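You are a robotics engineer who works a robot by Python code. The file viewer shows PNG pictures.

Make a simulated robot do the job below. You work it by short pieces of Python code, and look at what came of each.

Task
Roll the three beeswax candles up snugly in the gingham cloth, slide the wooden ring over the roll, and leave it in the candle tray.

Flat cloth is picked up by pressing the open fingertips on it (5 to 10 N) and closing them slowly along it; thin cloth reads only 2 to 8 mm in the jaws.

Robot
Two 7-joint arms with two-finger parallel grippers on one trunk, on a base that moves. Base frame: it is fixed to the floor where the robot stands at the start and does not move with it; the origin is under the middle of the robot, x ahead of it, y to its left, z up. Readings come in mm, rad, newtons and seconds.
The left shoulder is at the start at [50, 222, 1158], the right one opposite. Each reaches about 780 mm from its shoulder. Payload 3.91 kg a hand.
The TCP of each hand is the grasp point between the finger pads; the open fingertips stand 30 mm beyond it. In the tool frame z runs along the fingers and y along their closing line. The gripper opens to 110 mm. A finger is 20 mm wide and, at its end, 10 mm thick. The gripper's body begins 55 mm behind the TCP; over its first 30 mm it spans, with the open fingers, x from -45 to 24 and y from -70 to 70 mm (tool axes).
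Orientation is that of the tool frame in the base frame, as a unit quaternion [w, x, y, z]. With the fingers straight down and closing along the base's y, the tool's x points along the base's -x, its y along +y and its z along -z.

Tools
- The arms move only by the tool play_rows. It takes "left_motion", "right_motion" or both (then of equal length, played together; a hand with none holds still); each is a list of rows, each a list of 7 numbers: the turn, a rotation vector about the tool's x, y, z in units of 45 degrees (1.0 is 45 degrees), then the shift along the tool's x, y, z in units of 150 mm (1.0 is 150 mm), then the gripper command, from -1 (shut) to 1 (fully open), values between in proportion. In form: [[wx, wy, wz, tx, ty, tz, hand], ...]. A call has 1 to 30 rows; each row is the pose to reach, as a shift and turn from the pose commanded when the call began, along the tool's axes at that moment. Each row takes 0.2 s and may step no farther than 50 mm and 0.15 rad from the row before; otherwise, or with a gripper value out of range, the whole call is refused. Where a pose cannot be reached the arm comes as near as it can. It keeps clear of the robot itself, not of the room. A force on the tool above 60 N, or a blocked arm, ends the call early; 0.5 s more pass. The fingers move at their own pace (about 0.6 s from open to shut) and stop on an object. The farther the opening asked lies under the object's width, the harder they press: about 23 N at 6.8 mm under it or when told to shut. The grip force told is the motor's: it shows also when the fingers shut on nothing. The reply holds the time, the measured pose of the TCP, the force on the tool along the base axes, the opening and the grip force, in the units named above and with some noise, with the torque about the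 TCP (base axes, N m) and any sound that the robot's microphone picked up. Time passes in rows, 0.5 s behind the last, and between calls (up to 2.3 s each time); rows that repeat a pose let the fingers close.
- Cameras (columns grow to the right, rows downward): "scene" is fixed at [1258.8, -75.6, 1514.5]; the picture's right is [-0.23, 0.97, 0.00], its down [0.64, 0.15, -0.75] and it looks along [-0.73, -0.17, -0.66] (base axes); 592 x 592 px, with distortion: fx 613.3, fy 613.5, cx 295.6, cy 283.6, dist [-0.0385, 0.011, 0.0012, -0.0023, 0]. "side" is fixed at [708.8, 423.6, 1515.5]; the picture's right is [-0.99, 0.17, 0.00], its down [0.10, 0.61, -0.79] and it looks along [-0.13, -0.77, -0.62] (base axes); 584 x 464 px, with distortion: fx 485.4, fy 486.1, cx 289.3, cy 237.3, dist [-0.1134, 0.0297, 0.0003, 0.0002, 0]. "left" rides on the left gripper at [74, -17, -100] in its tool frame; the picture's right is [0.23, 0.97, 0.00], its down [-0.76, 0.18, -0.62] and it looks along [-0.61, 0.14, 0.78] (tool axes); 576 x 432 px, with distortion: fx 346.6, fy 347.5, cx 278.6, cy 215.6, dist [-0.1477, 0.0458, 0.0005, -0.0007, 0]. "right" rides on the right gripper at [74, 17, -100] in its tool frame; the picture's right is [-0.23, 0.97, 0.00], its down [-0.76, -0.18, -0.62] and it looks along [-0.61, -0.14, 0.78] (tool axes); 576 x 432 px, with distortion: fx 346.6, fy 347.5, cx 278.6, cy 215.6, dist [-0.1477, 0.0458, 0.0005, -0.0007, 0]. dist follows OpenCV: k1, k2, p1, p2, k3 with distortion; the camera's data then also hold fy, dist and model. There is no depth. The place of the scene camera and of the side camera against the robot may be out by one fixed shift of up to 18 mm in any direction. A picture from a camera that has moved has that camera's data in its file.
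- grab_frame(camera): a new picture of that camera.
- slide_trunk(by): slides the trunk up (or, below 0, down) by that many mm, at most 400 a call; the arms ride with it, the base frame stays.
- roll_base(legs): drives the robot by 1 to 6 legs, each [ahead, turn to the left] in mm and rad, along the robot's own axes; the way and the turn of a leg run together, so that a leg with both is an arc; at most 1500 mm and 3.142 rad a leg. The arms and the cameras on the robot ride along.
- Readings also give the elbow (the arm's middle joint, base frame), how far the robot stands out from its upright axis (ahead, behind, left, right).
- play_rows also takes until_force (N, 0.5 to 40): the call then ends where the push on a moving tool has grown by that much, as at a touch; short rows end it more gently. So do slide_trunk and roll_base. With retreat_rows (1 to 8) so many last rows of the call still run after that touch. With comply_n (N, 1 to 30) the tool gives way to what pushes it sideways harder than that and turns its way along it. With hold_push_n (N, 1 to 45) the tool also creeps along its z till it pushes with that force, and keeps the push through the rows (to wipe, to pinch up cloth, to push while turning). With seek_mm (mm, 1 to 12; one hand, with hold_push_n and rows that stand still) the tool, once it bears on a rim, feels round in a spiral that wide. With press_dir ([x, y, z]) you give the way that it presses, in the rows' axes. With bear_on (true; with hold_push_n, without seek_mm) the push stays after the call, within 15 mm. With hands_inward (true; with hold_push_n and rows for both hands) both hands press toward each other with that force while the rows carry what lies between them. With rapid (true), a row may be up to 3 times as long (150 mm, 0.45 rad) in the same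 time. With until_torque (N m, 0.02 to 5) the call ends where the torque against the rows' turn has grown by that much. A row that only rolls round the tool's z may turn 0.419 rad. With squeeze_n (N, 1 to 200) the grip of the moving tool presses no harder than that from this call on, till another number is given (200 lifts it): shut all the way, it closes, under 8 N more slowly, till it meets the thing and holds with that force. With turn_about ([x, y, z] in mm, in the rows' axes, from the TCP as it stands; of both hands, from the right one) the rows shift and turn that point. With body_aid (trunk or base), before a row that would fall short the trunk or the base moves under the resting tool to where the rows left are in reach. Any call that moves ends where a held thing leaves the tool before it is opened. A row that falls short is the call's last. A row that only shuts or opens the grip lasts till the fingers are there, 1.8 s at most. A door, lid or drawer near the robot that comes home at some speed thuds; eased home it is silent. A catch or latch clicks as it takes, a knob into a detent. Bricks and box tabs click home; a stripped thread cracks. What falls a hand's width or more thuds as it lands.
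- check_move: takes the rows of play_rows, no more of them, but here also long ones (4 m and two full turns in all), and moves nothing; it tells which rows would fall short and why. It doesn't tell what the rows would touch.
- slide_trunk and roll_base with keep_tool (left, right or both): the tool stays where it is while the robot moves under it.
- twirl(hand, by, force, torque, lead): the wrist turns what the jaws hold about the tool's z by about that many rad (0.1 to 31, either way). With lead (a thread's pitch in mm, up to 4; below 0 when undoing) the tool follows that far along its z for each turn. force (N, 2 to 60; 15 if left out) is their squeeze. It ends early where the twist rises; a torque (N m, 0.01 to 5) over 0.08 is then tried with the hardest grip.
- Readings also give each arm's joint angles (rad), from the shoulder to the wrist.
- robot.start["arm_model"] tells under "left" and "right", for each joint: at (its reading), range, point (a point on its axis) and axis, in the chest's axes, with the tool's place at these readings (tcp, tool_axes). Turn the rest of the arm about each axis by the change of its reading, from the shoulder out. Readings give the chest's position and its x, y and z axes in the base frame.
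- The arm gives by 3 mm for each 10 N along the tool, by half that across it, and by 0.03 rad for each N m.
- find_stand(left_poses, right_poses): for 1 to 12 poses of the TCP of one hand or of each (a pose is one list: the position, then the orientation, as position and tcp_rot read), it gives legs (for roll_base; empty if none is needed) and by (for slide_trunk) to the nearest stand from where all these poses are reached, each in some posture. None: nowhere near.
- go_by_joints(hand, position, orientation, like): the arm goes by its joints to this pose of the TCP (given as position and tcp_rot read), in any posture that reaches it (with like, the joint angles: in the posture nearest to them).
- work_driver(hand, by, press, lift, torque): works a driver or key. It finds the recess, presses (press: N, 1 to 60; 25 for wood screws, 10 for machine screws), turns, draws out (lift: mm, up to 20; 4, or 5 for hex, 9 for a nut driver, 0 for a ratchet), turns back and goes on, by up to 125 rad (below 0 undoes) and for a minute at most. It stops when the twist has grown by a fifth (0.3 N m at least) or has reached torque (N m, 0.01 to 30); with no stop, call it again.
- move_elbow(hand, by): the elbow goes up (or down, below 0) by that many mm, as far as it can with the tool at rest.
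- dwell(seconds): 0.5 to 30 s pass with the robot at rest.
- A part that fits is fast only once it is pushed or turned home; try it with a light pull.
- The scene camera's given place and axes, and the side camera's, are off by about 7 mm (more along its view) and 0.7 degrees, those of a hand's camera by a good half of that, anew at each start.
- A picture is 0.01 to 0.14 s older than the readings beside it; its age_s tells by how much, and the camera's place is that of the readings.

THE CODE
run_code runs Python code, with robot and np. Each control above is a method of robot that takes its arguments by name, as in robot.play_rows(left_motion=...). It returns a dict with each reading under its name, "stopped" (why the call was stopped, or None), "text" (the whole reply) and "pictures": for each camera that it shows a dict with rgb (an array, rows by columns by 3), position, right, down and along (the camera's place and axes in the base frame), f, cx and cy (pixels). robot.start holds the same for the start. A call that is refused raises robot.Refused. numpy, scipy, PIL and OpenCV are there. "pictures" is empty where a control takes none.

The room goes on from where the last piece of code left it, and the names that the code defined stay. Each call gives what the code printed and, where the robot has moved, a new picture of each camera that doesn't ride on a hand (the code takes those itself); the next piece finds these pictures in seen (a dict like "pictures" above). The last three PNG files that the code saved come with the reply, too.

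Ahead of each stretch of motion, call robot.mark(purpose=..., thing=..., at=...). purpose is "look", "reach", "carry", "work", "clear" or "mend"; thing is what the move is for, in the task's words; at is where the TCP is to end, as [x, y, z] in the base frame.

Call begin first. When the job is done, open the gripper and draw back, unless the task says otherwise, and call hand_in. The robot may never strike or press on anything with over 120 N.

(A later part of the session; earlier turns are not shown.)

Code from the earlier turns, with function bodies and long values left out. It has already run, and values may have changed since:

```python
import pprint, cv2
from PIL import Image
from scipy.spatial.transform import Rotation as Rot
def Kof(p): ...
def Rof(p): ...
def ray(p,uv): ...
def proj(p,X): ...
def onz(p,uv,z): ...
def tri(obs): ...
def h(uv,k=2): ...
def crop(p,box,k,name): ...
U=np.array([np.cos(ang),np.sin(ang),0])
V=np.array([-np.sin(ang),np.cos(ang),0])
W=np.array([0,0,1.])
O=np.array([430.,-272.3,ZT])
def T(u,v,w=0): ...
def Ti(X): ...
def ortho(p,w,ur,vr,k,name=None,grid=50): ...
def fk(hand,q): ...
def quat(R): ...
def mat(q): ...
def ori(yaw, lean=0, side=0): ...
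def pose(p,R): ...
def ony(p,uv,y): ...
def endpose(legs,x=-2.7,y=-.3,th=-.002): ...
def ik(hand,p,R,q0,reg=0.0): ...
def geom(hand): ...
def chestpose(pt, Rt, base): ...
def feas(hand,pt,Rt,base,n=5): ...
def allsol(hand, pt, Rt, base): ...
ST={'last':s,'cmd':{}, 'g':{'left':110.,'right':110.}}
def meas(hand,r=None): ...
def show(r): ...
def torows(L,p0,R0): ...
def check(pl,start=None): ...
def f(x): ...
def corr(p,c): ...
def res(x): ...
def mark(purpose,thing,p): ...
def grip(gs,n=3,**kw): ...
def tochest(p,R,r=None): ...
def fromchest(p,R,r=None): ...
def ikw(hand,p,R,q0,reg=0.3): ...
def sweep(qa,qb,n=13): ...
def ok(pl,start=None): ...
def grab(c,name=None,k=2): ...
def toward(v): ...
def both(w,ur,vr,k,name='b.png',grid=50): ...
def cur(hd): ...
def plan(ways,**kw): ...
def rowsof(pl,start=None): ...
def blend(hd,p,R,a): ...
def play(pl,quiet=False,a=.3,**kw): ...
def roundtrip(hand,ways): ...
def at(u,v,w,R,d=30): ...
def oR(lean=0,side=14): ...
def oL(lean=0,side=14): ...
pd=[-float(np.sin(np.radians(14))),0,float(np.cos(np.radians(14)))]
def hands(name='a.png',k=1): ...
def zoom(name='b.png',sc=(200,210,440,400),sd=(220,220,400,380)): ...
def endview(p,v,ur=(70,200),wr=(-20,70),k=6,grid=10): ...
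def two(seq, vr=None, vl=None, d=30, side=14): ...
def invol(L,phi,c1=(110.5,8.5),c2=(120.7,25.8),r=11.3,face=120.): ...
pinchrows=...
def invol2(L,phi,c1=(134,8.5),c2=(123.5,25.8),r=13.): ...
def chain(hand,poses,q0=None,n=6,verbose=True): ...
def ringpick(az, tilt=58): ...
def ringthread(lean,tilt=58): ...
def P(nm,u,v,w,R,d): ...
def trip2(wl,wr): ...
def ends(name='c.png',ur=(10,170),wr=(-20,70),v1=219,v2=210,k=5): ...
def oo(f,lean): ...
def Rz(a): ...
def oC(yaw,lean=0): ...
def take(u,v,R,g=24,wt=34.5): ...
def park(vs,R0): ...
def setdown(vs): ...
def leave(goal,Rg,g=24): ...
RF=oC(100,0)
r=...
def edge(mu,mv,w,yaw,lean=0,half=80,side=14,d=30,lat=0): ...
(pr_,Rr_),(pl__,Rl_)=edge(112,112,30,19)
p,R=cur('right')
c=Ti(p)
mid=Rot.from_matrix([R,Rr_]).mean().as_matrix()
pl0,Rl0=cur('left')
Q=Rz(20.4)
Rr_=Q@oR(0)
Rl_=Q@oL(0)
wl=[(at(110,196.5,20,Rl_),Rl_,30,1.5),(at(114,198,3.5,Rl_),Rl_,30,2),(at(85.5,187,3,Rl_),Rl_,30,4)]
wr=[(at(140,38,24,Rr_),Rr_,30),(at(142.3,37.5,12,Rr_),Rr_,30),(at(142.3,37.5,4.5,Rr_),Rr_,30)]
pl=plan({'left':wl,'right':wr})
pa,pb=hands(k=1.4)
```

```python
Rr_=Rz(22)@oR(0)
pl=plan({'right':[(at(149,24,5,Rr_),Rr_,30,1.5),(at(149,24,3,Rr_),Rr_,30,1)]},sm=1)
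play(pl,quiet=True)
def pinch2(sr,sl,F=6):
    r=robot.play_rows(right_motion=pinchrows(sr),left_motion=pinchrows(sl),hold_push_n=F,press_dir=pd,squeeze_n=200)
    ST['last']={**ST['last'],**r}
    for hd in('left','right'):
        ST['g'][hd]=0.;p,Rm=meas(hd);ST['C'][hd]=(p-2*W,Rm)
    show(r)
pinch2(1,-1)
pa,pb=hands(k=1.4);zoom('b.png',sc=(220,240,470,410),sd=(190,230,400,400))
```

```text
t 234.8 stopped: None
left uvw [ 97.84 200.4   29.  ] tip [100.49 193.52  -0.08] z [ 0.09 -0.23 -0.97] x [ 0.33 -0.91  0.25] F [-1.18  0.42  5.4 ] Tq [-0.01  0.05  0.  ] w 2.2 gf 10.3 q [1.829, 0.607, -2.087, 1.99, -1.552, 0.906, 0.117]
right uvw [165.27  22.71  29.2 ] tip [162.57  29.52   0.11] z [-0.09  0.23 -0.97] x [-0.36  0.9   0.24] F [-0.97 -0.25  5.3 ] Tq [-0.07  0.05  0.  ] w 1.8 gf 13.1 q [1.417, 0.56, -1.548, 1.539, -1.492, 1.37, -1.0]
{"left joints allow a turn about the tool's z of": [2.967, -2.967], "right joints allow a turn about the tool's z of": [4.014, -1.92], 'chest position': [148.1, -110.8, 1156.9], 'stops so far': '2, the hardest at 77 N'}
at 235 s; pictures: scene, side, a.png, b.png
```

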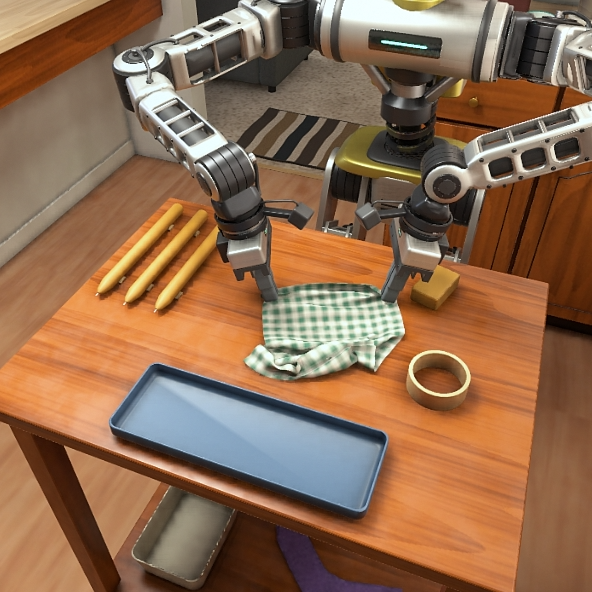

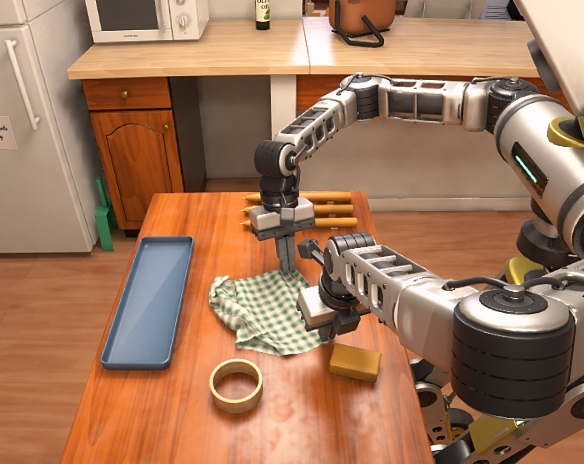

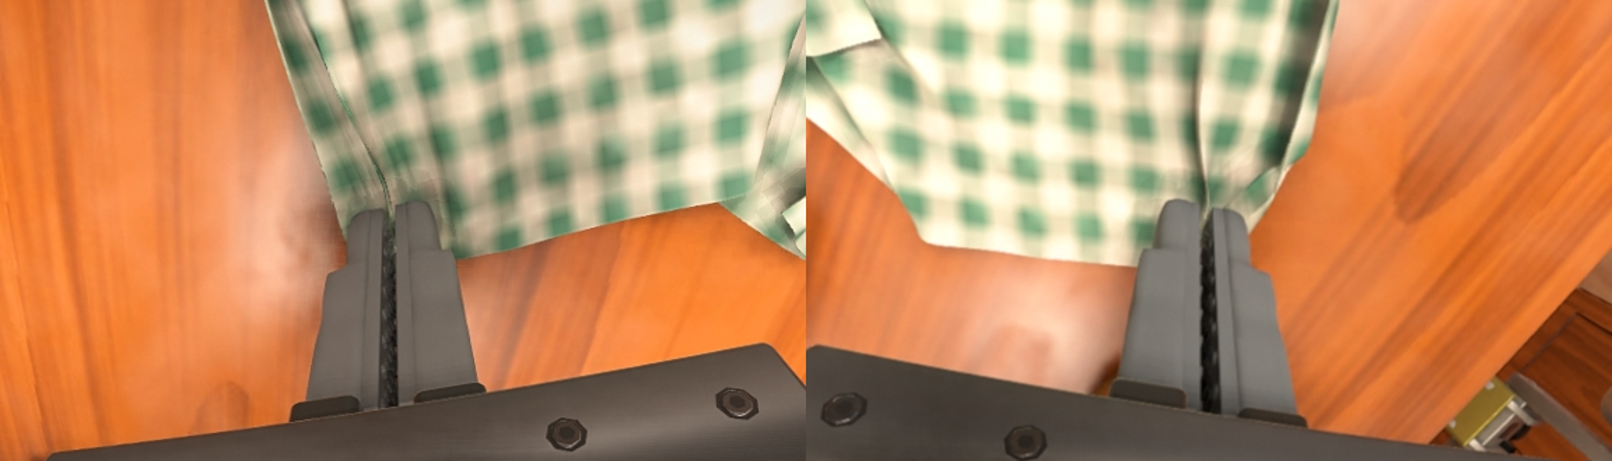

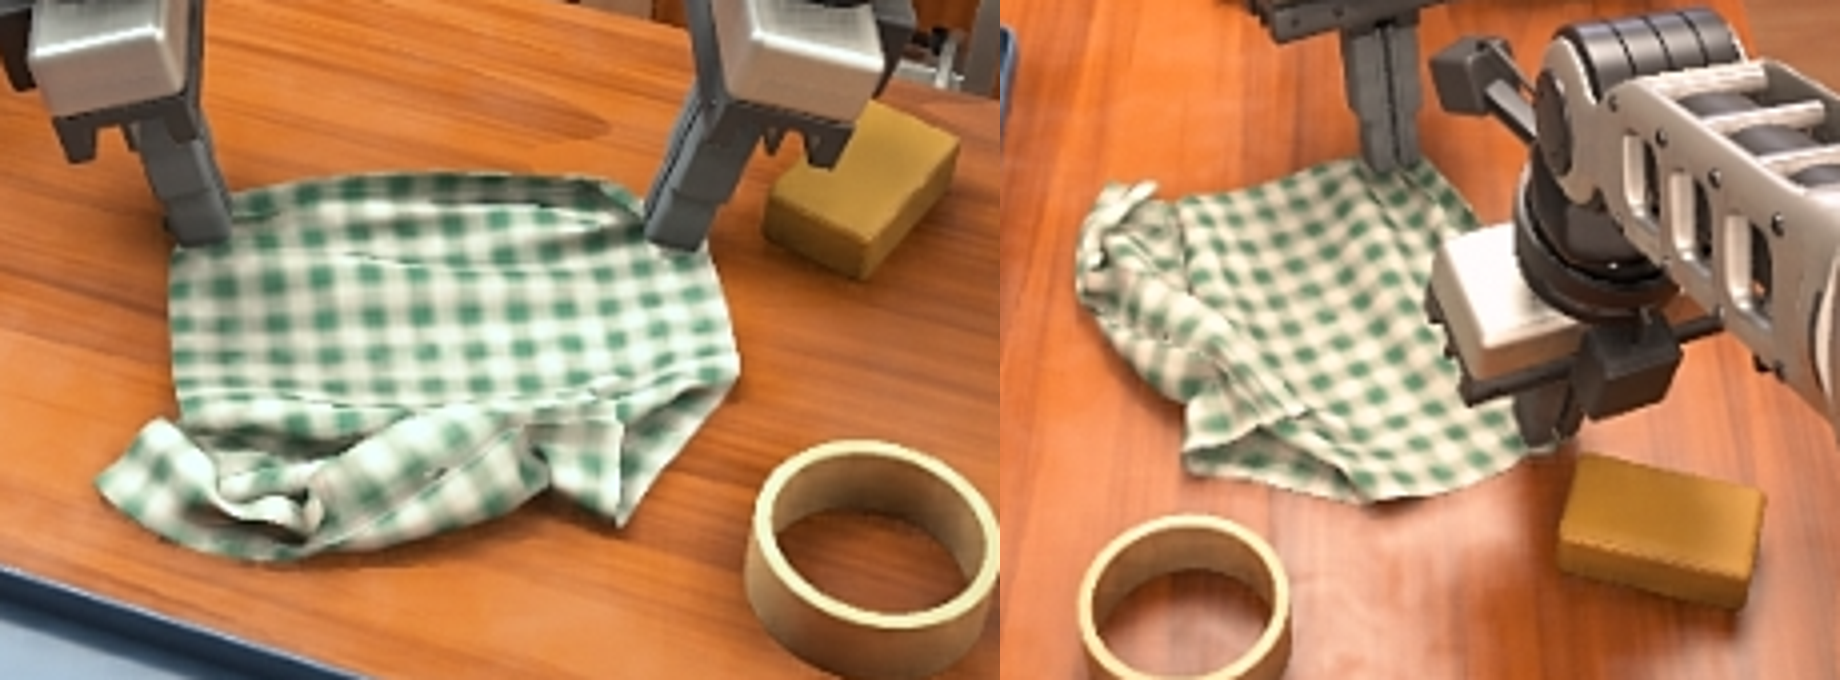

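```python
def hang(seq,g=0.,half=87.5):
    wr=[];wl=[]
    for u,v,w,yaw,lean,sw,su in seq:
        (a,Ra),(b,Rb)=edge(u,v,w,yaw,lean,half)
        wr.append((a+sw*W-su*U,Ra,g));wl.append((b-sw*W+su*U,Rb,g))
    return {'left':wl,'right':wr}
up=[(133,111,25,20,0,1,0),(165,112,90,14,-15,4,0),(230,112,190,6,-35,6,0),(295,112,280,0,-48,6,0),(318,112,312,0,-52,6,0)]
dn=[(328,112,285,0,-50,6,0),(298,112,255,0,-45,6,0),(160,112,126,0,-22,4,2),(28,112,3,0,0,0,6)]
w1=hang(up);w2=hang(up+dn)
trip2(w2['left'],w2['right'])
for hd in('left','right'): chain(hd,[(str(i),x[0],x[1]) for i,x in enumerate(w2[hd])])
```

```text
trip: every row is in reach
left 0 [ 1.87  0.62 -2.05  1.99 -1.48  0.96  0.08] err 0.0 margin 0.48 elbow [ -9. 496. 340.]
left 1 [ 2.02  0.61 -2.03  2.01 -1.59  1.01  0.04] err 0.0 margin 0.5 elbow [-20. 494. 376.]
left 2 [ 2.15  0.61 -1.98  1.91 -1.72  1.   -0.15] err 0.0 margin 0.51 elbow [-36. 493. 406.]
left 3 [ 2.18  0.57 -1.92  1.66 -1.71  0.91 -0.45] err 0.0 margin 0.6 elbow [-36. 484. 416.]
left 4 [ 2.19  0.54 -1.9   1.56 -1.71  0.89 -0.51] err 0.0 margin 0.65 elbow [-33. 475. 421.]
left 5 [ 2.14  0.52 -1.92  1.53 -1.71  0.86 -0.52] err 0.0 margin 0.65 elbow [-24. 471. 411.]
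left 6 [ 2.14  0.56 -1.93  1.64 -1.69  0.9  -0.47] err 0.0 margin 0.64 elbow [-29. 482. 408.]
left 7 [ 2.07  0.67 -2.    2.   -1.57  0.97 -0.28] err 0.0 margin 0.51 elbow [-35. 509. 384.]
left 8 [ 1.87  0.67 -2.12  2.19 -1.54  0.91 -0.14] err 0.0 margin 0.33 elbow [-18. 511. 335.]
right 0 [ 1.46  0.57 -1.53  1.56 -1.46  1.41 -0.95] err 0.0 margin 0.6 elbow [   6. -251.  246.]
right 1 [ 1.55  0.69 -1.46  1.75 -1.58  1.31 -0.78] err 0.0 margin 0.61 elbow [ -11. -279.  272.]
right 2 [ 1.69  0.71 -1.4   1.81 -1.79  1.25 -0.61] err 0.0 margin 0.7 elbow [ -17. -285.  305.]
right 3 [ 1.81  0.62 -1.37  1.65 -1.93  1.24 -0.58] err 0.0 margin 0.73 elbow [  -7. -262.  336.]
right 4 [ 1.84  0.57 -1.36  1.55 -1.95  1.21 -0.65] err 0.0 margin 0.77 elbow [  -3. -251.  346.]
right 5 [ 1.8   0.56 -1.38  1.52 -1.95  1.18 -0.66] err 0.0 margin 0.8 elbow [   1. -248.  335.]
right 6 [ 1.77  0.61 -1.39  1.63 -1.92  1.23 -0.59] err 0.0 margin 0.77 elbow [  -4. -260.  328.]
right 7 [ 1.63  0.76 -1.45  2.02 -1.75  1.35 -0.33] err 0.0 margin 0.49 elbow [ -24. -296.  289.]
right 8 [ 1.39  0.82 -1.59  2.24 -1.73  1.28 -0.15] err 0.0 margin 0.27 elbow [ -40. -310.  234.]
at 235 s; pictures: scene, side
```

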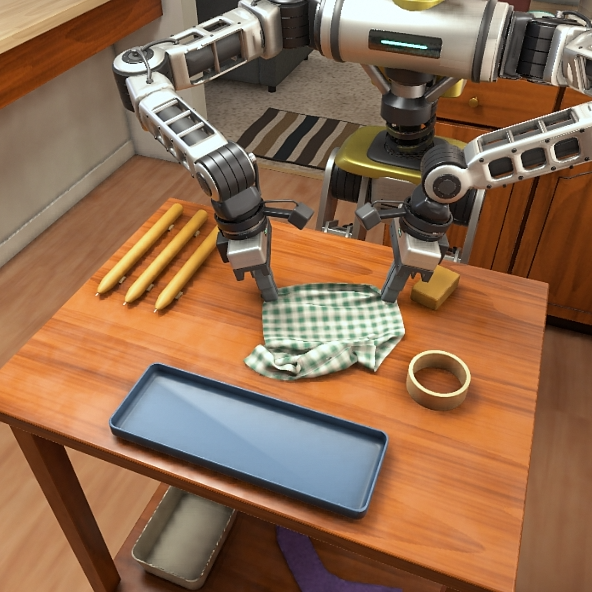

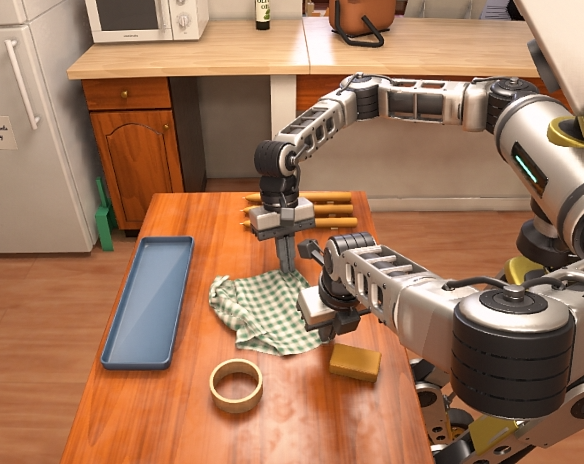

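```python
mark('mend','gingham cloth, let it hang out',w1['right'][-1][0])
pl=plan(w1,v=28)
if ok(pl): play(pl)
pa,pb=hands(k=1.4);zoom('b.png',sc=(180,100,480,440),sd=(120,60,400,400))
```

```text
15 rows: every row is in reach
t 238.2 stopped: None
left uvw [297.48 204.34 324.2 ] tip [320.28 197.23 306.06] z [ 0.76 -0.24 -0.6 ] x [-0.19 -0.97  0.14] F [ 0.87 -0.37 -0.5 ] Tq [-0.01  0.01 -0.01] w 2.1 gf 10.1 q [2.185, 0.531, -1.899, 1.559, -1.712, 0.892, -0.51]
right uvw [295.    18.08 334.9 ] tip [317.99  25.29 317.03] z [ 0.77  0.24 -0.6 ] x [-0.19  0.97  0.14] F [-0.11  0.08  0.5 ] Tq [-0.01  0.03 -0.01] w 1.8 gf 13.3 q [1.836, 0.572, -1.368, 1.557, -1.958, 1.206, -0.639]
{"left joints allow a turn about the tool's z of": [2.443, -3.491], "right joints allow a turn about the tool's z of": [4.189, -2.443], 'chest position': [149.0, -112.7, 1158.5], 'stops so far': '2, the hardest at 77 N'}
at 239 s; pictures: scene, side, a.png, b.png
```

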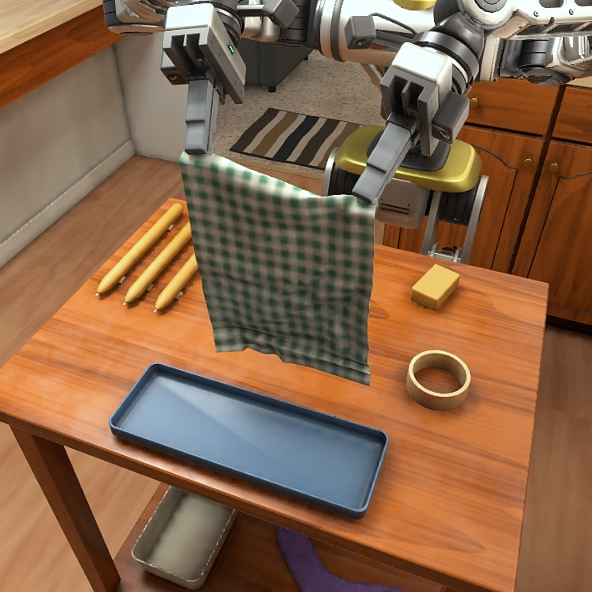

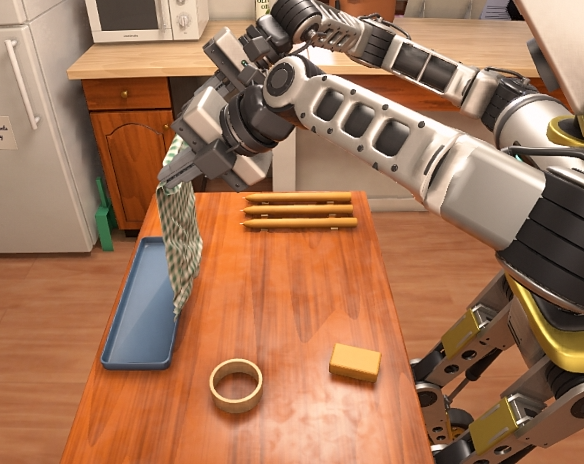

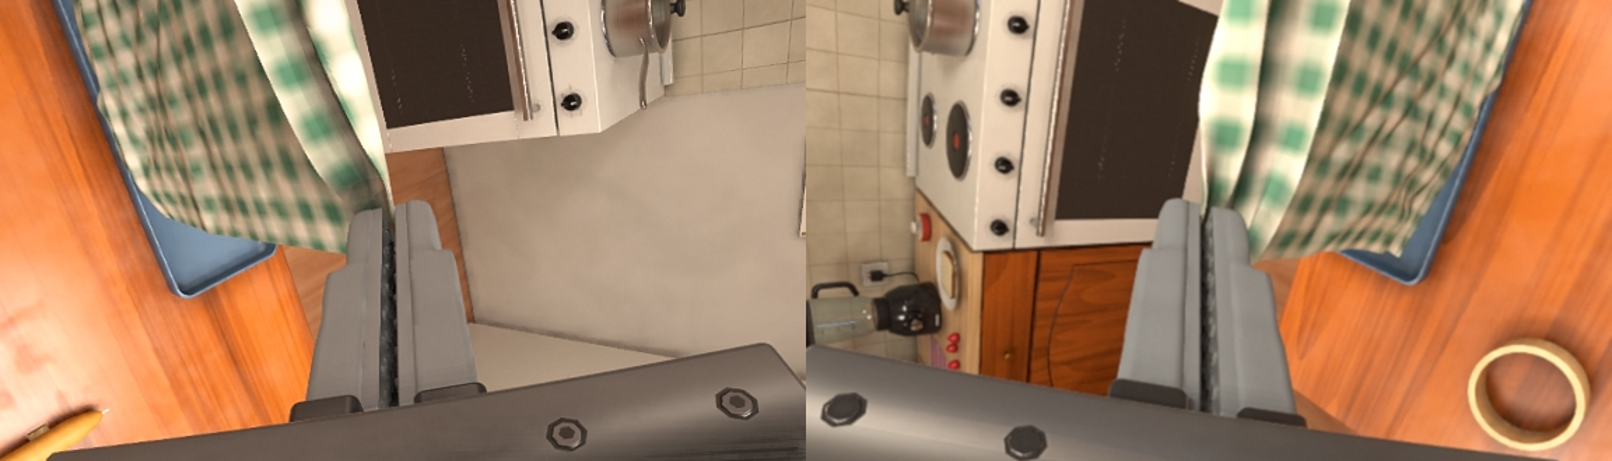

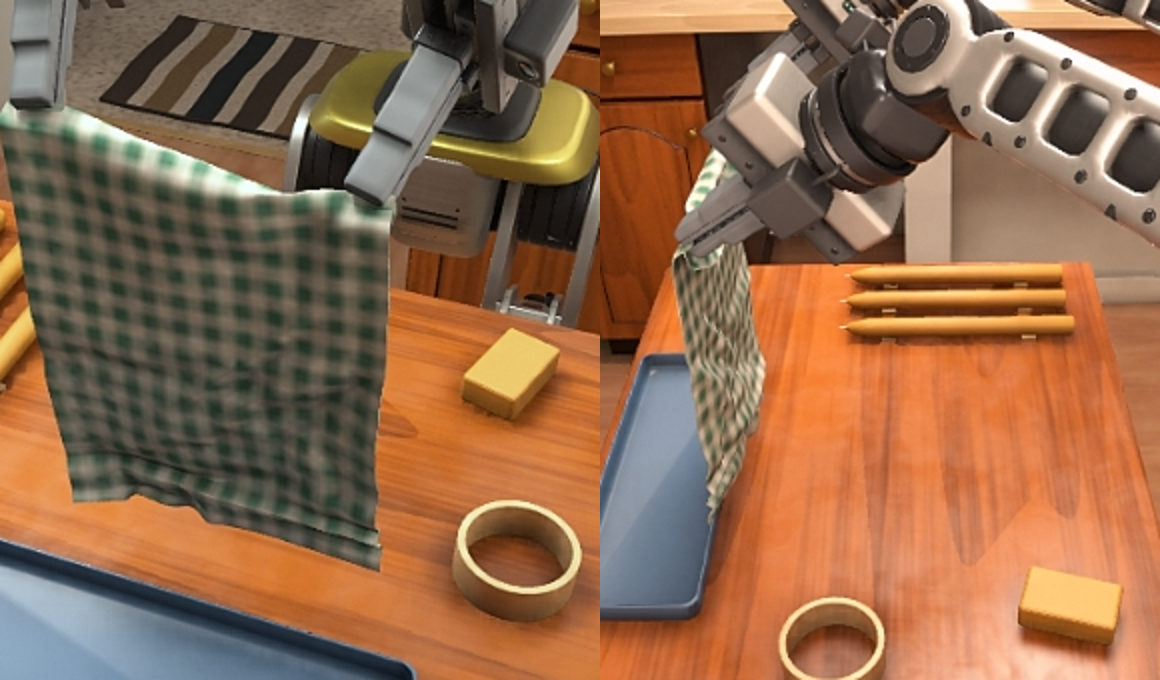

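```python
pc=grab('scene');ps=grab('side')
def onu(p,uv,u):
    o,d=ray(p,np.array(uv,float));t=(u-(o-O)@U)/(d@U);return Ti(o+t*d)
for uv in [(216.5,351),(247,347),(280,358),(370,385),(181,153),(375,200)]: print(uv,onu(pc,uv,322))
print(Ti(tri([(pc,(370,385)),(ps,(175.5,321))])[0]),tri([(pc,(370,385)),(ps,(175.5,321))])[1])
Image.fromarray(np.hstack([np.array(Image.fromarray(pc['rgb']).crop((190,280,390,400)).resize((1000,600),Image.BICUBIC)),np.array(Image.fromarray(ps['rgb']).crop((140,210,240,330)).resize((500,600),Image.BICUBIC))])).save('a.png')
```

```text
(216.5, 351) [322.    25.87  46.41]
(247, 347) [322.    70.08  70.93]
(280, 358) [322.   113.83  68.45]
(370, 385) [322.   226.99  67.15]
(181, 153) [322.    14.41 326.39]
(375, 200) [322.   211.84 318.22]
[331.47 228.42  79.34] [0.7, 0.7]
at 240 s; pictures: a.png
```

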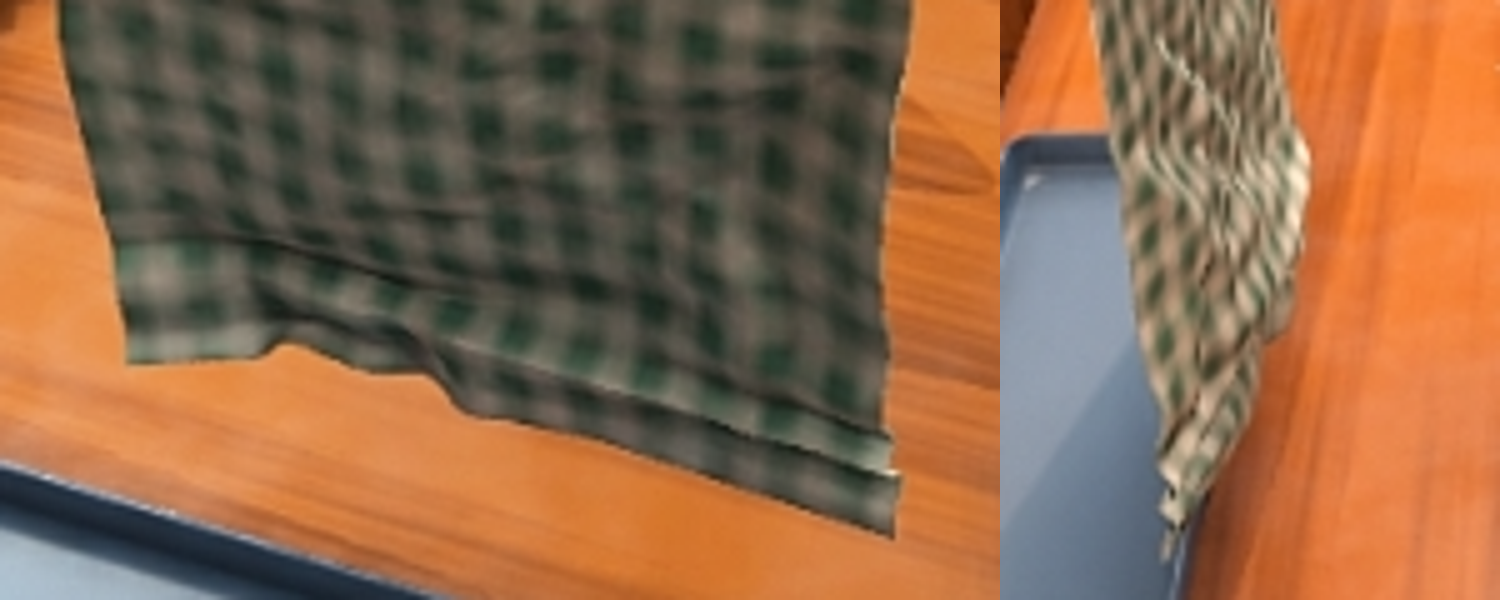

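```python
for uv in [(202,243),(202,250),(201,256),(198,270),(195,278)]:
    X,e=tri([(pc,(216.5,352)),(ps,uv)]);print(uv,Ti(X),e)
pa=grab('right');pb=grab('left')
for nm,p in(('r',pa),('l',pb)):
    o,d=ray(pc,np.array((216.5,352.)));pts=np.array([o+d*t for t in np.linspace((o[2]-884-100)/-d[2],(o[2]-884)/-d[2],6)])
    im=cv2.resize(p['rgb'],None,fx=2,fy=2,interpolation=cv2.INTER_CUBIC)
    for X,uv in zip(pts,proj(p,pts)):
        cv2.circle(im,tuple(int(a*2) for a in uv),3,(255,0,0),-1);cv2.putText(im,str(Ti(X).round()),(int(uv[0]*2)+6,int(uv[1]*2)),0,.4,(255,0,0),1)
    if nm=='r':Image.fromarray(im).save('a.png')
```

```text
(202, 243) [323.6   23.69  57.14] [8.8, 8.8]
(202, 250) [321.93  24.58  47.86] [2.9, 2.9]
(201, 256) [321.96  26.61  41.42] [2.6, 2.6]
(198, 270) [323.17  32.95  28.22] [15.7, 15.7]
(195, 278) [325.84  38.54  23.19] [23.6, 23.6]
at 240 s; pictures: a.png
```

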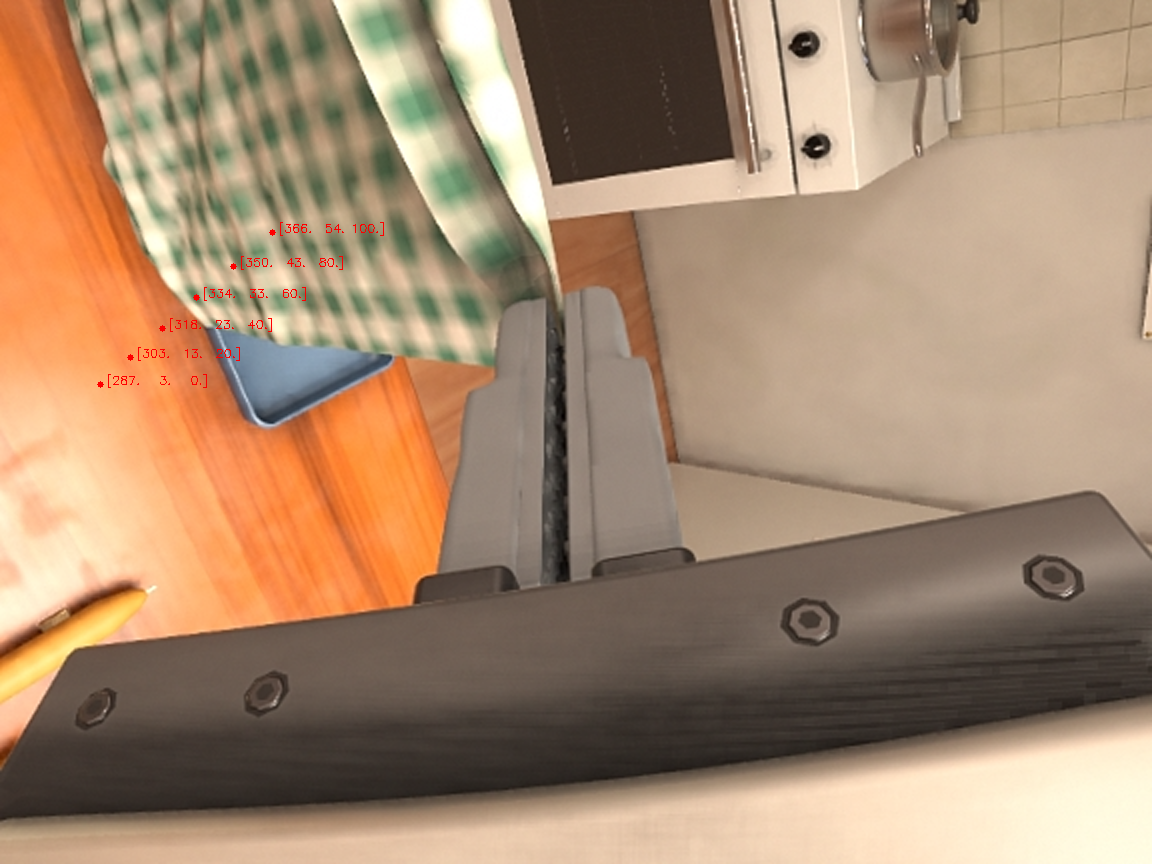

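```python
dn=[(328,112,285,0,-49,15,0),(330,112,260,0,-46,17,0),(296,112,232,0,-41,16,2),(175,112,118,0,-22,9,9),(56,112,10,0,-3,1,16)]
w2=hang(dn,half=85.5)
mark('mend','gingham cloth, lay it flat',w2['right'][-1][0])
pl=plan(w2,v=24)
if ok(pl): play(pl)
both(2,(-10,340),(-30,260),2.2,'b.png',50);pa,pb=hands(k=1.4)
```

```text
21 rows: every row is in reach
t 244.3 stopped: None
left uvw [ 70.67 205.3   34.6 ] tip [ 72.13 198.07   5.52] z [ 0.05 -0.24 -0.97] x [-0.01 -0.97  0.24] F [0.28 1.46 0.6 ] Tq [ 0.02  0.01 -0.03] w 2.1 gf 10.6 q [1.857, 0.653, -2.094, 2.086, -1.534, 0.915, -0.209]
right uvw [38.9  21.29 39.8 ] tip [40.41 28.54 10.73] z [ 0.05  0.24 -0.97] x [-0.01  0.97  0.24] F [-0.1  -0.02 -0.5 ] Tq [-0.05 -0.01 -0.01] w 1.8 gf 12.9 q [1.389, 0.801, -1.566, 2.217, -1.759, 1.297, -0.155]
{"left joints allow a turn about the tool's z of": [2.793, -3.316], "right joints allow a turn about the tool's z of": [3.142, -2.793], 'chest position': [148.2, -111.6, 1157.5], 'stops so far': '2, the hardest at 77 N'}
at 244 s; pictures: scene, side, b.png, a.png
```

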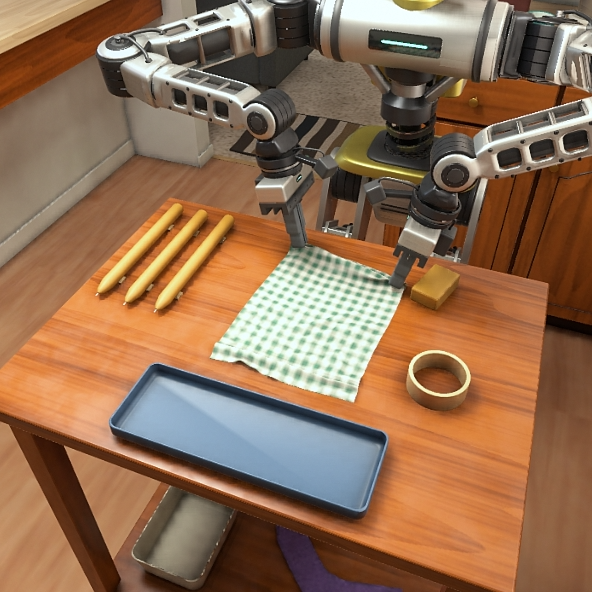

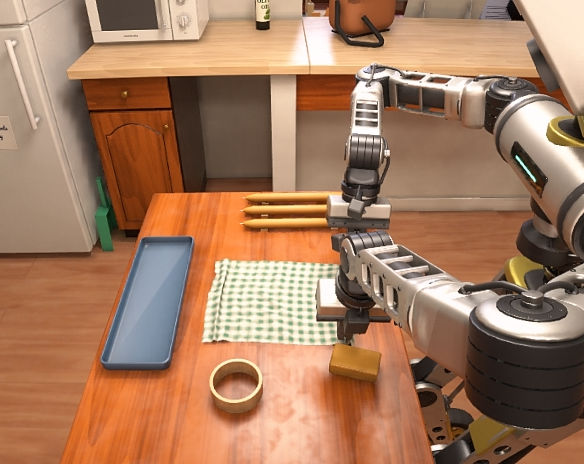

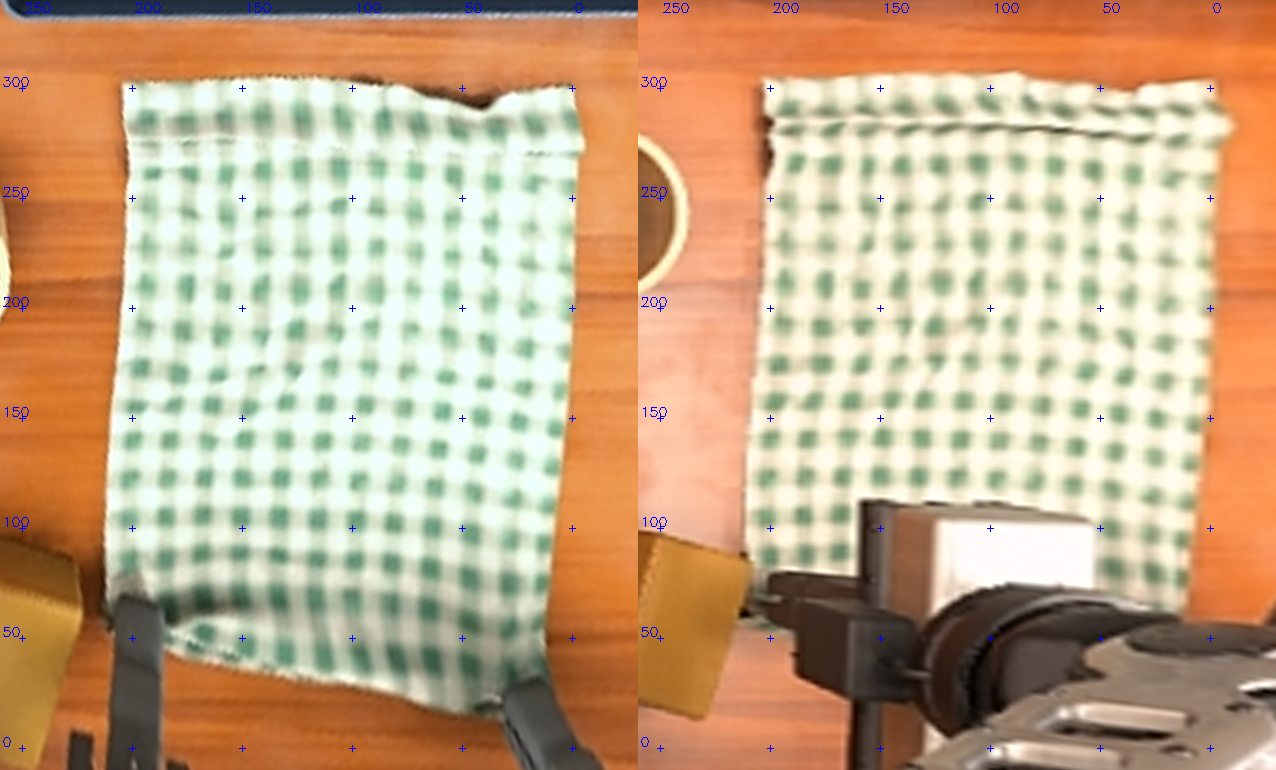

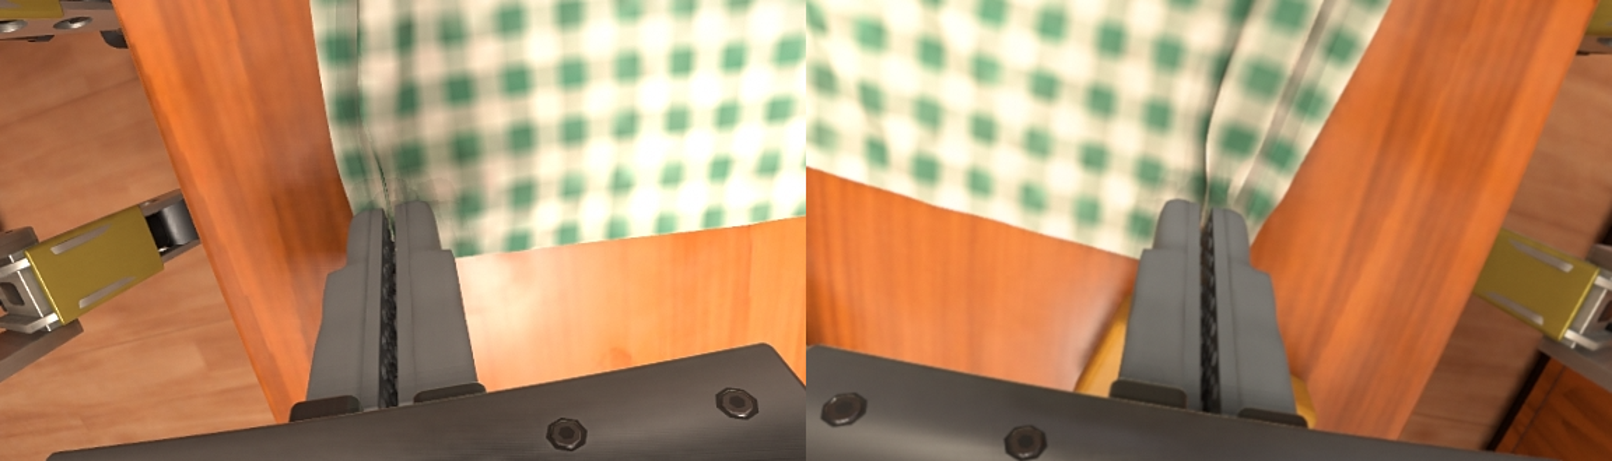

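```python
w2=hang([(48,105,4,0,0,0,15)],half=85.5)
pl=plan(w2,v=8,sm=1)
if ok(pl):
    play(pl,quiet=True)
    def openrows(sg,G): return [[0,0,0,0,0,0,-1.]]*3+[[0,0,0,0,-sg*G/2*min(i/7,1)/150,0,min(G*i/7,G)/55-1] for i in range(1,9)]
    r=robot.play_rows(right_motion=openrows(1,30),left_motion=openrows(-1,46),hold_push_n=4,press_dir=pd)
    ST['last']={**ST['last'],**r};ST['g'].update(right=30.,left=46.)
    for hd in('left','right'):
        p,Rm=meas(hd);ST['C'][hd]=(p-1*W,Rm)
    show(r)
both(2,(-20,330),(-30,260),2.2,'b.png',50);pa,pb=hands(k=1.4)
```

```text
3 rows: every row is in reach
t 247.8 stopped: None
left uvw [ 40.86 197.16  29.1 ] tip [ 40.93 189.9   -0.01] z [ 0.   -0.24 -0.97] x [ 0.   -0.97  0.24] F [1.31 0.71 2.3 ] Tq [0.   0.05 0.02] w 45.9 gf 0.1 q [1.84, 0.646, -2.094, 2.154, -1.553, 0.911, -0.127]
right uvw [19.11 13.17 28.3 ] tip [19.2  20.61 -0.76] z [ 0.    0.25 -0.97] x [-0.    0.97  0.25] F [0.5  0.68 4.5 ] Tq [0.03 0.   0.03] w 29.7 gf 0.0 q [1.354, 0.846, -1.578, 2.26, -1.754, 1.285, -0.161]
{"left joints allow a turn about the tool's z of": [2.793, -3.142], "right joints allow a turn about the tool's z of": [3.142, -2.793], 'chest position': [148.0, -111.5, 1157.5], 'stops so far': '2, the hardest at 77 N'}
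at 248 s; pictures: scene, side, b.png, a.png
```

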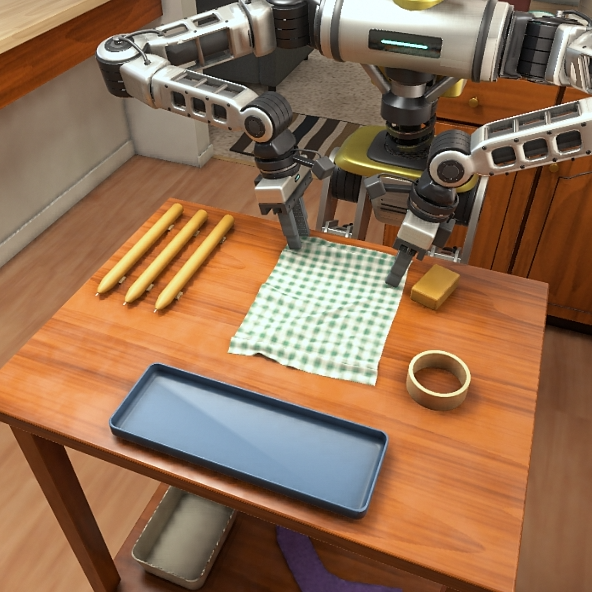

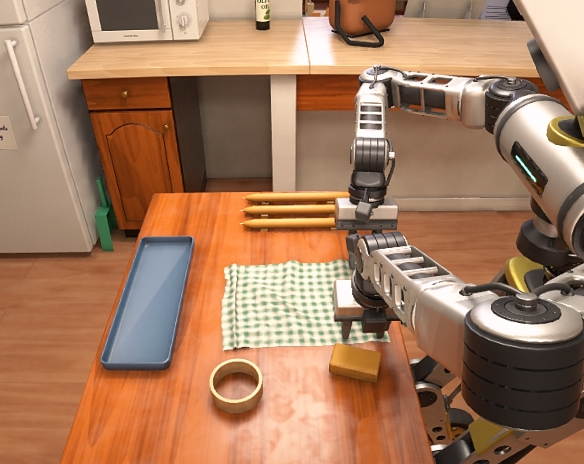

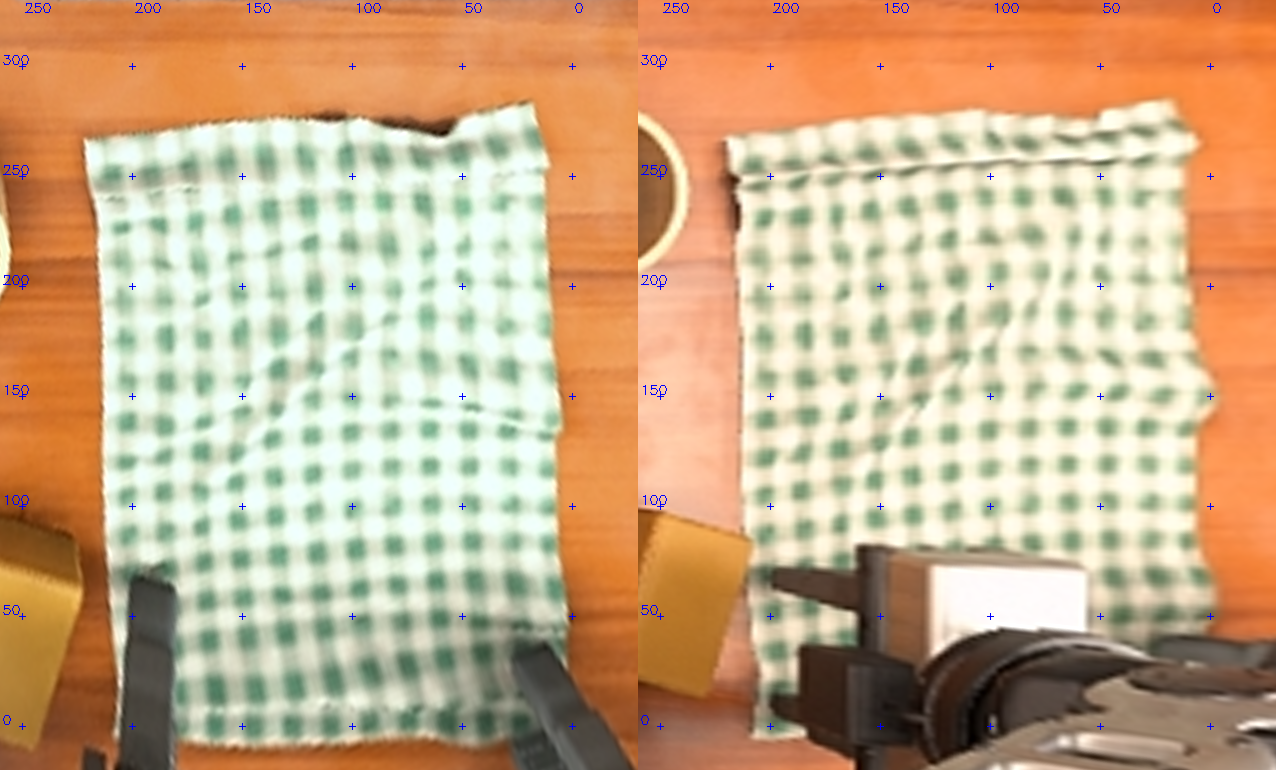

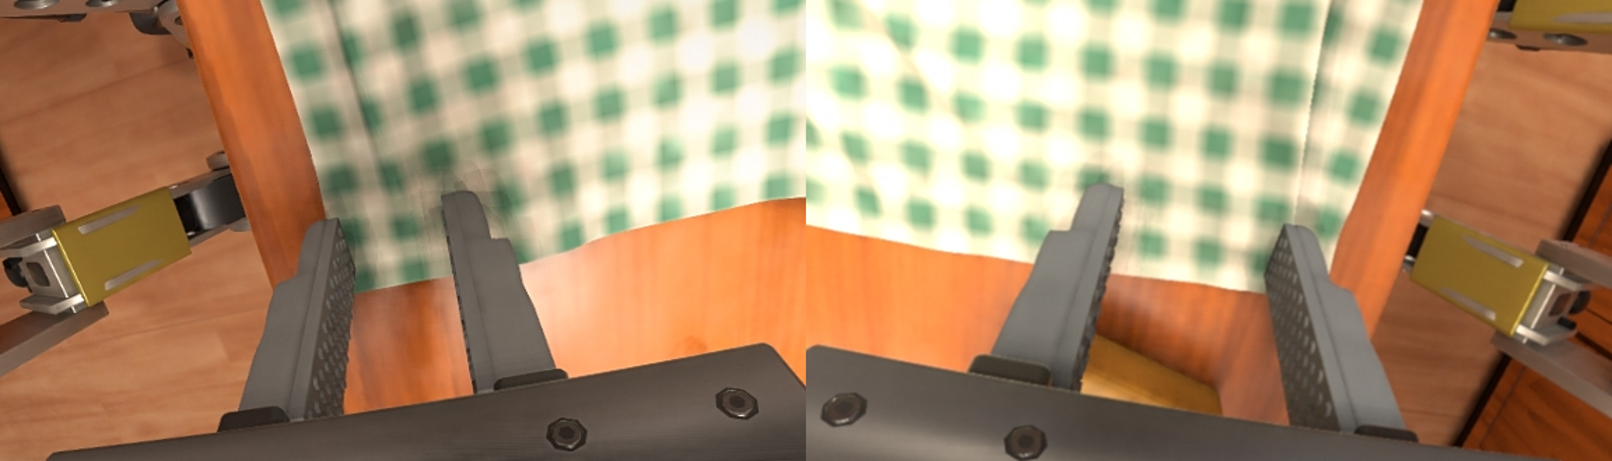

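```python
p,R=cur('right');q,Rl=cur('left')
pl=plan({'right':[(p-12*U,R,30,3)]},sm=1)
if ok(pl): play(pl,quiet=True,a=0)
p,R=cur('right');Rp_=ori(180);mid=Rot.from_matrix([R,Rp_]).mean().as_matrix()
wr=[(p+25*W,R,30,1.5),(T(65,-45,88),mid,28),(T(129,-111.5,70),Rp_,27),(T(129,-111.5,54),Rp_,27,1)]
wl=[(q+25*W,Rl,46),(at(40,250,75,oL(0)),oL(0),36),(at(40,325,90,oL(0)),oL(0),30),(at(40,330,90,oL(0)),oL(0),30)]
mark('reach','first beeswax candle',T(129,-111.5,35))
pl=plan({'left':wl,'right':wr})
if ok(pl): play(pl)
both(2,(-30,320),(-30,260),2.2,'b.png',50)
pa=grab('right');ortho(pa,9,(20,170),(-180,-50),4,'c.png',25);
```

```text
4 rows: every row is in reach
18 rows: every row is in reach
t 252.8 stopped: None
left uvw [ 41.27 337.87 117.3 ] tip [ 41.17 330.43  88.24] z [-0.   -0.25 -0.97] x [ 0.   -0.97  0.25] F [ 0.33 -0.15  0.  ] Tq [0.02 0.01 0.01] w 29.9 gf 0.0 q [2.087, 1.199, -2.04, 2.211, -1.264, 1.278, -0.639]
right uvw [ 128.51 -112.59   54.7 ] tip [ 128.34 -112.72   24.7 ] z [-0.01 -0.   -1.  ] x [-1.    0.    0.01] F [-0.06  0.4  -1.5 ] Tq [0.01 0.05 0.03] w 28.0 gf 0.0 q [1.484, 0.923, -1.552, 1.862, -1.634, 1.546, -2.203]
{"left joints allow a turn about the tool's z of": [2.269, -3.665], "right joints allow a turn about the tool's z of": [5.236, -0.698], 'chest position': [150.6, -112.3, 1156.0], 'stops so far': '2, the hardest at 77 N'}
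at 253 s; pictures: scene, side, b.png, c.png
```

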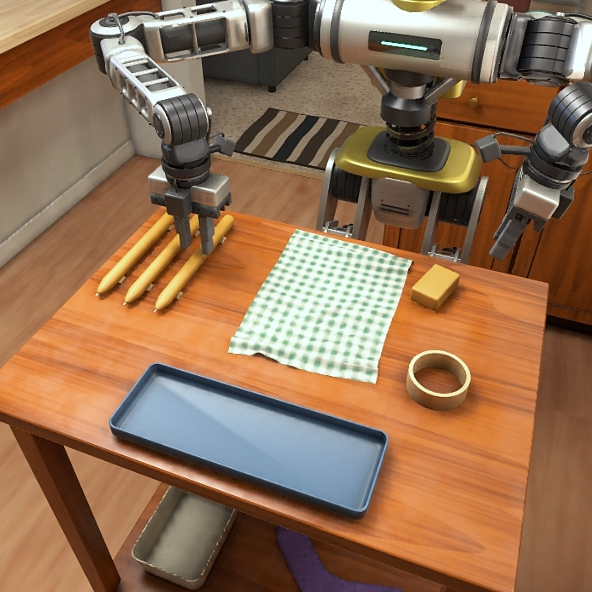

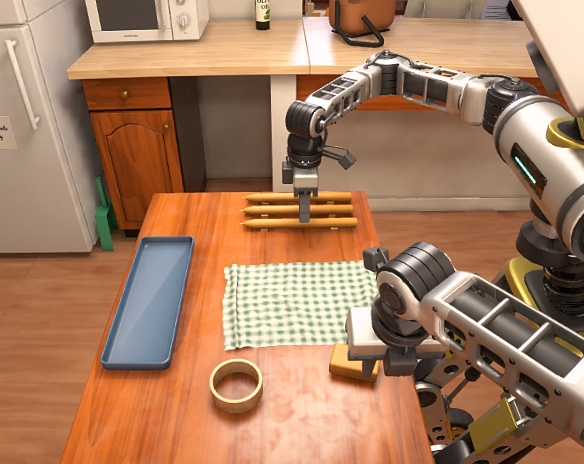

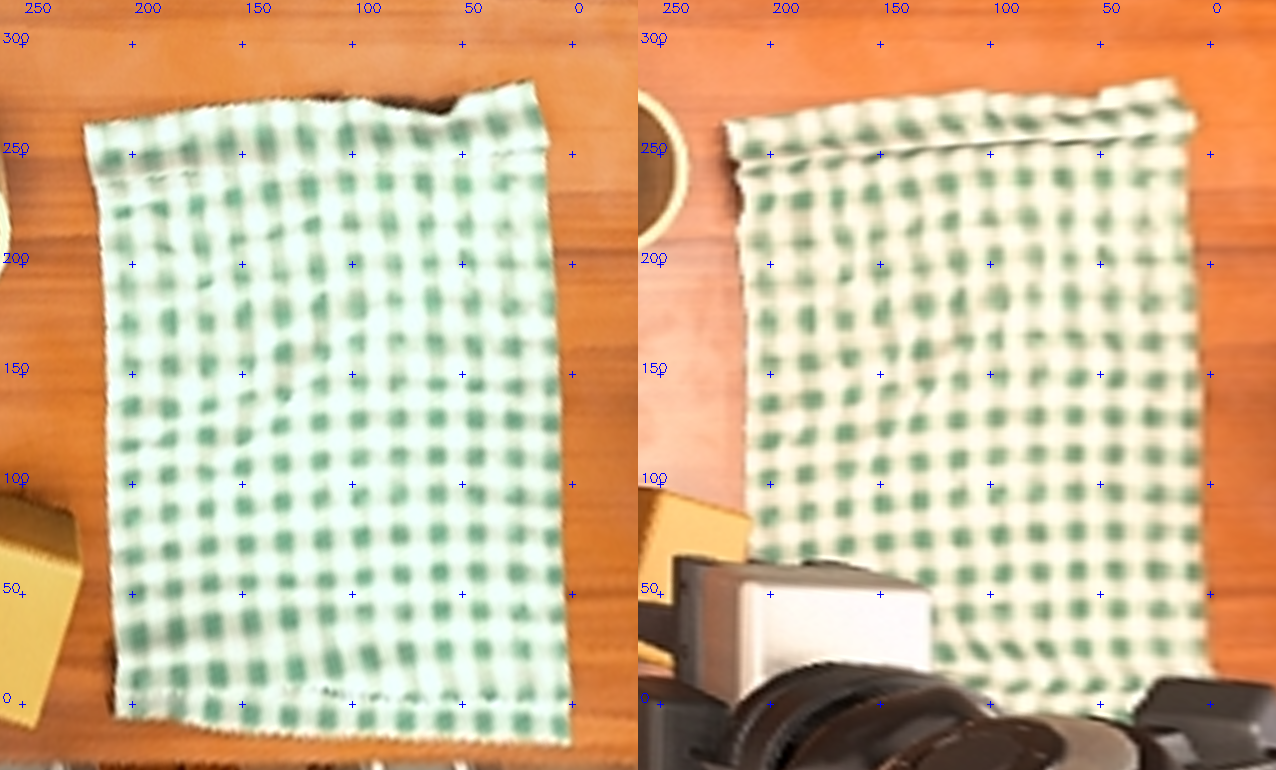

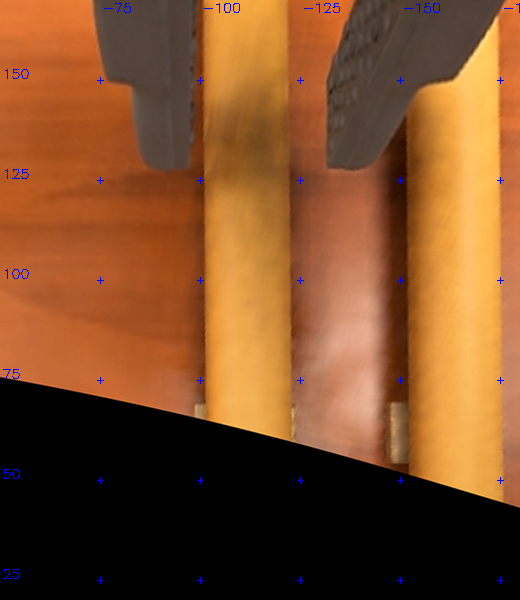

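```python
ps=grab('side');ortho(ps,14,(-10,60),(-240,-80),6,'c.png',10)
HP=92.5;RP=oC(HP);NP=Rz(HP-90)@U;AP=Rz(HP-90)@V;C0=T(160,108,0)
def fetch(vs,uu,dn,wt,g=27):
    Rp_=ori(180)
    if not take(uu,vs,Rp_,g=g,wt=35.5): return False
    goal=C0+dn*NP;mid=Rot.from_matrix([RP,Rp_]).mean().as_matrix();cg=Ti(goal)
    way=[(T(uu,vs,60),Rp_,0.,1.5),(T(uu+5,vs+40,82),Rp_,0.),(T(150,(vs+108)/2+35,84),mid,0.),(goal+(wt+27)*W,RP,0.),(goal+(wt+8)*W,RP,0.,1.5)]
    mark('carry','beeswax candle onto the gingham cloth',goal+wt*W)
    pl=plan({'right':way})
    if ok(pl): play(pl,quiet=True);return True
def lower(goal,wt,F=2):
    pl=plan({'right':[(goal+(wt+4)*W,RP,0.,1),(goal+(wt-3)*W,RP,0.,2.5)]},sm=1)
    r=play(pl,quiet=True,until_force=F);print('set',r['stopped'] and r['stopped'][:20],Ti(meas('right')[0]),r['right_ft_force'])
if fetch(-111.8,131,16,34.5): lower(C0+16*NP,34.5)
pa=grab('right','a.png');both(12,(80,300),(-40,260),2.4,'b.png',25)
```

```text
5 rows: every row is in reach
down None [ 129.98 -111.65   35.  ] [0.1, 0.3, -0.4]
grip 19.6 13.3
19 rows: every row is in reach
set stopped in row 5 (ri [175.78 107.92  33.6 ] [0.5, -0.2, 0.2]
at 261 s; pictures: scene, side, c.png, a.png, b.png
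```

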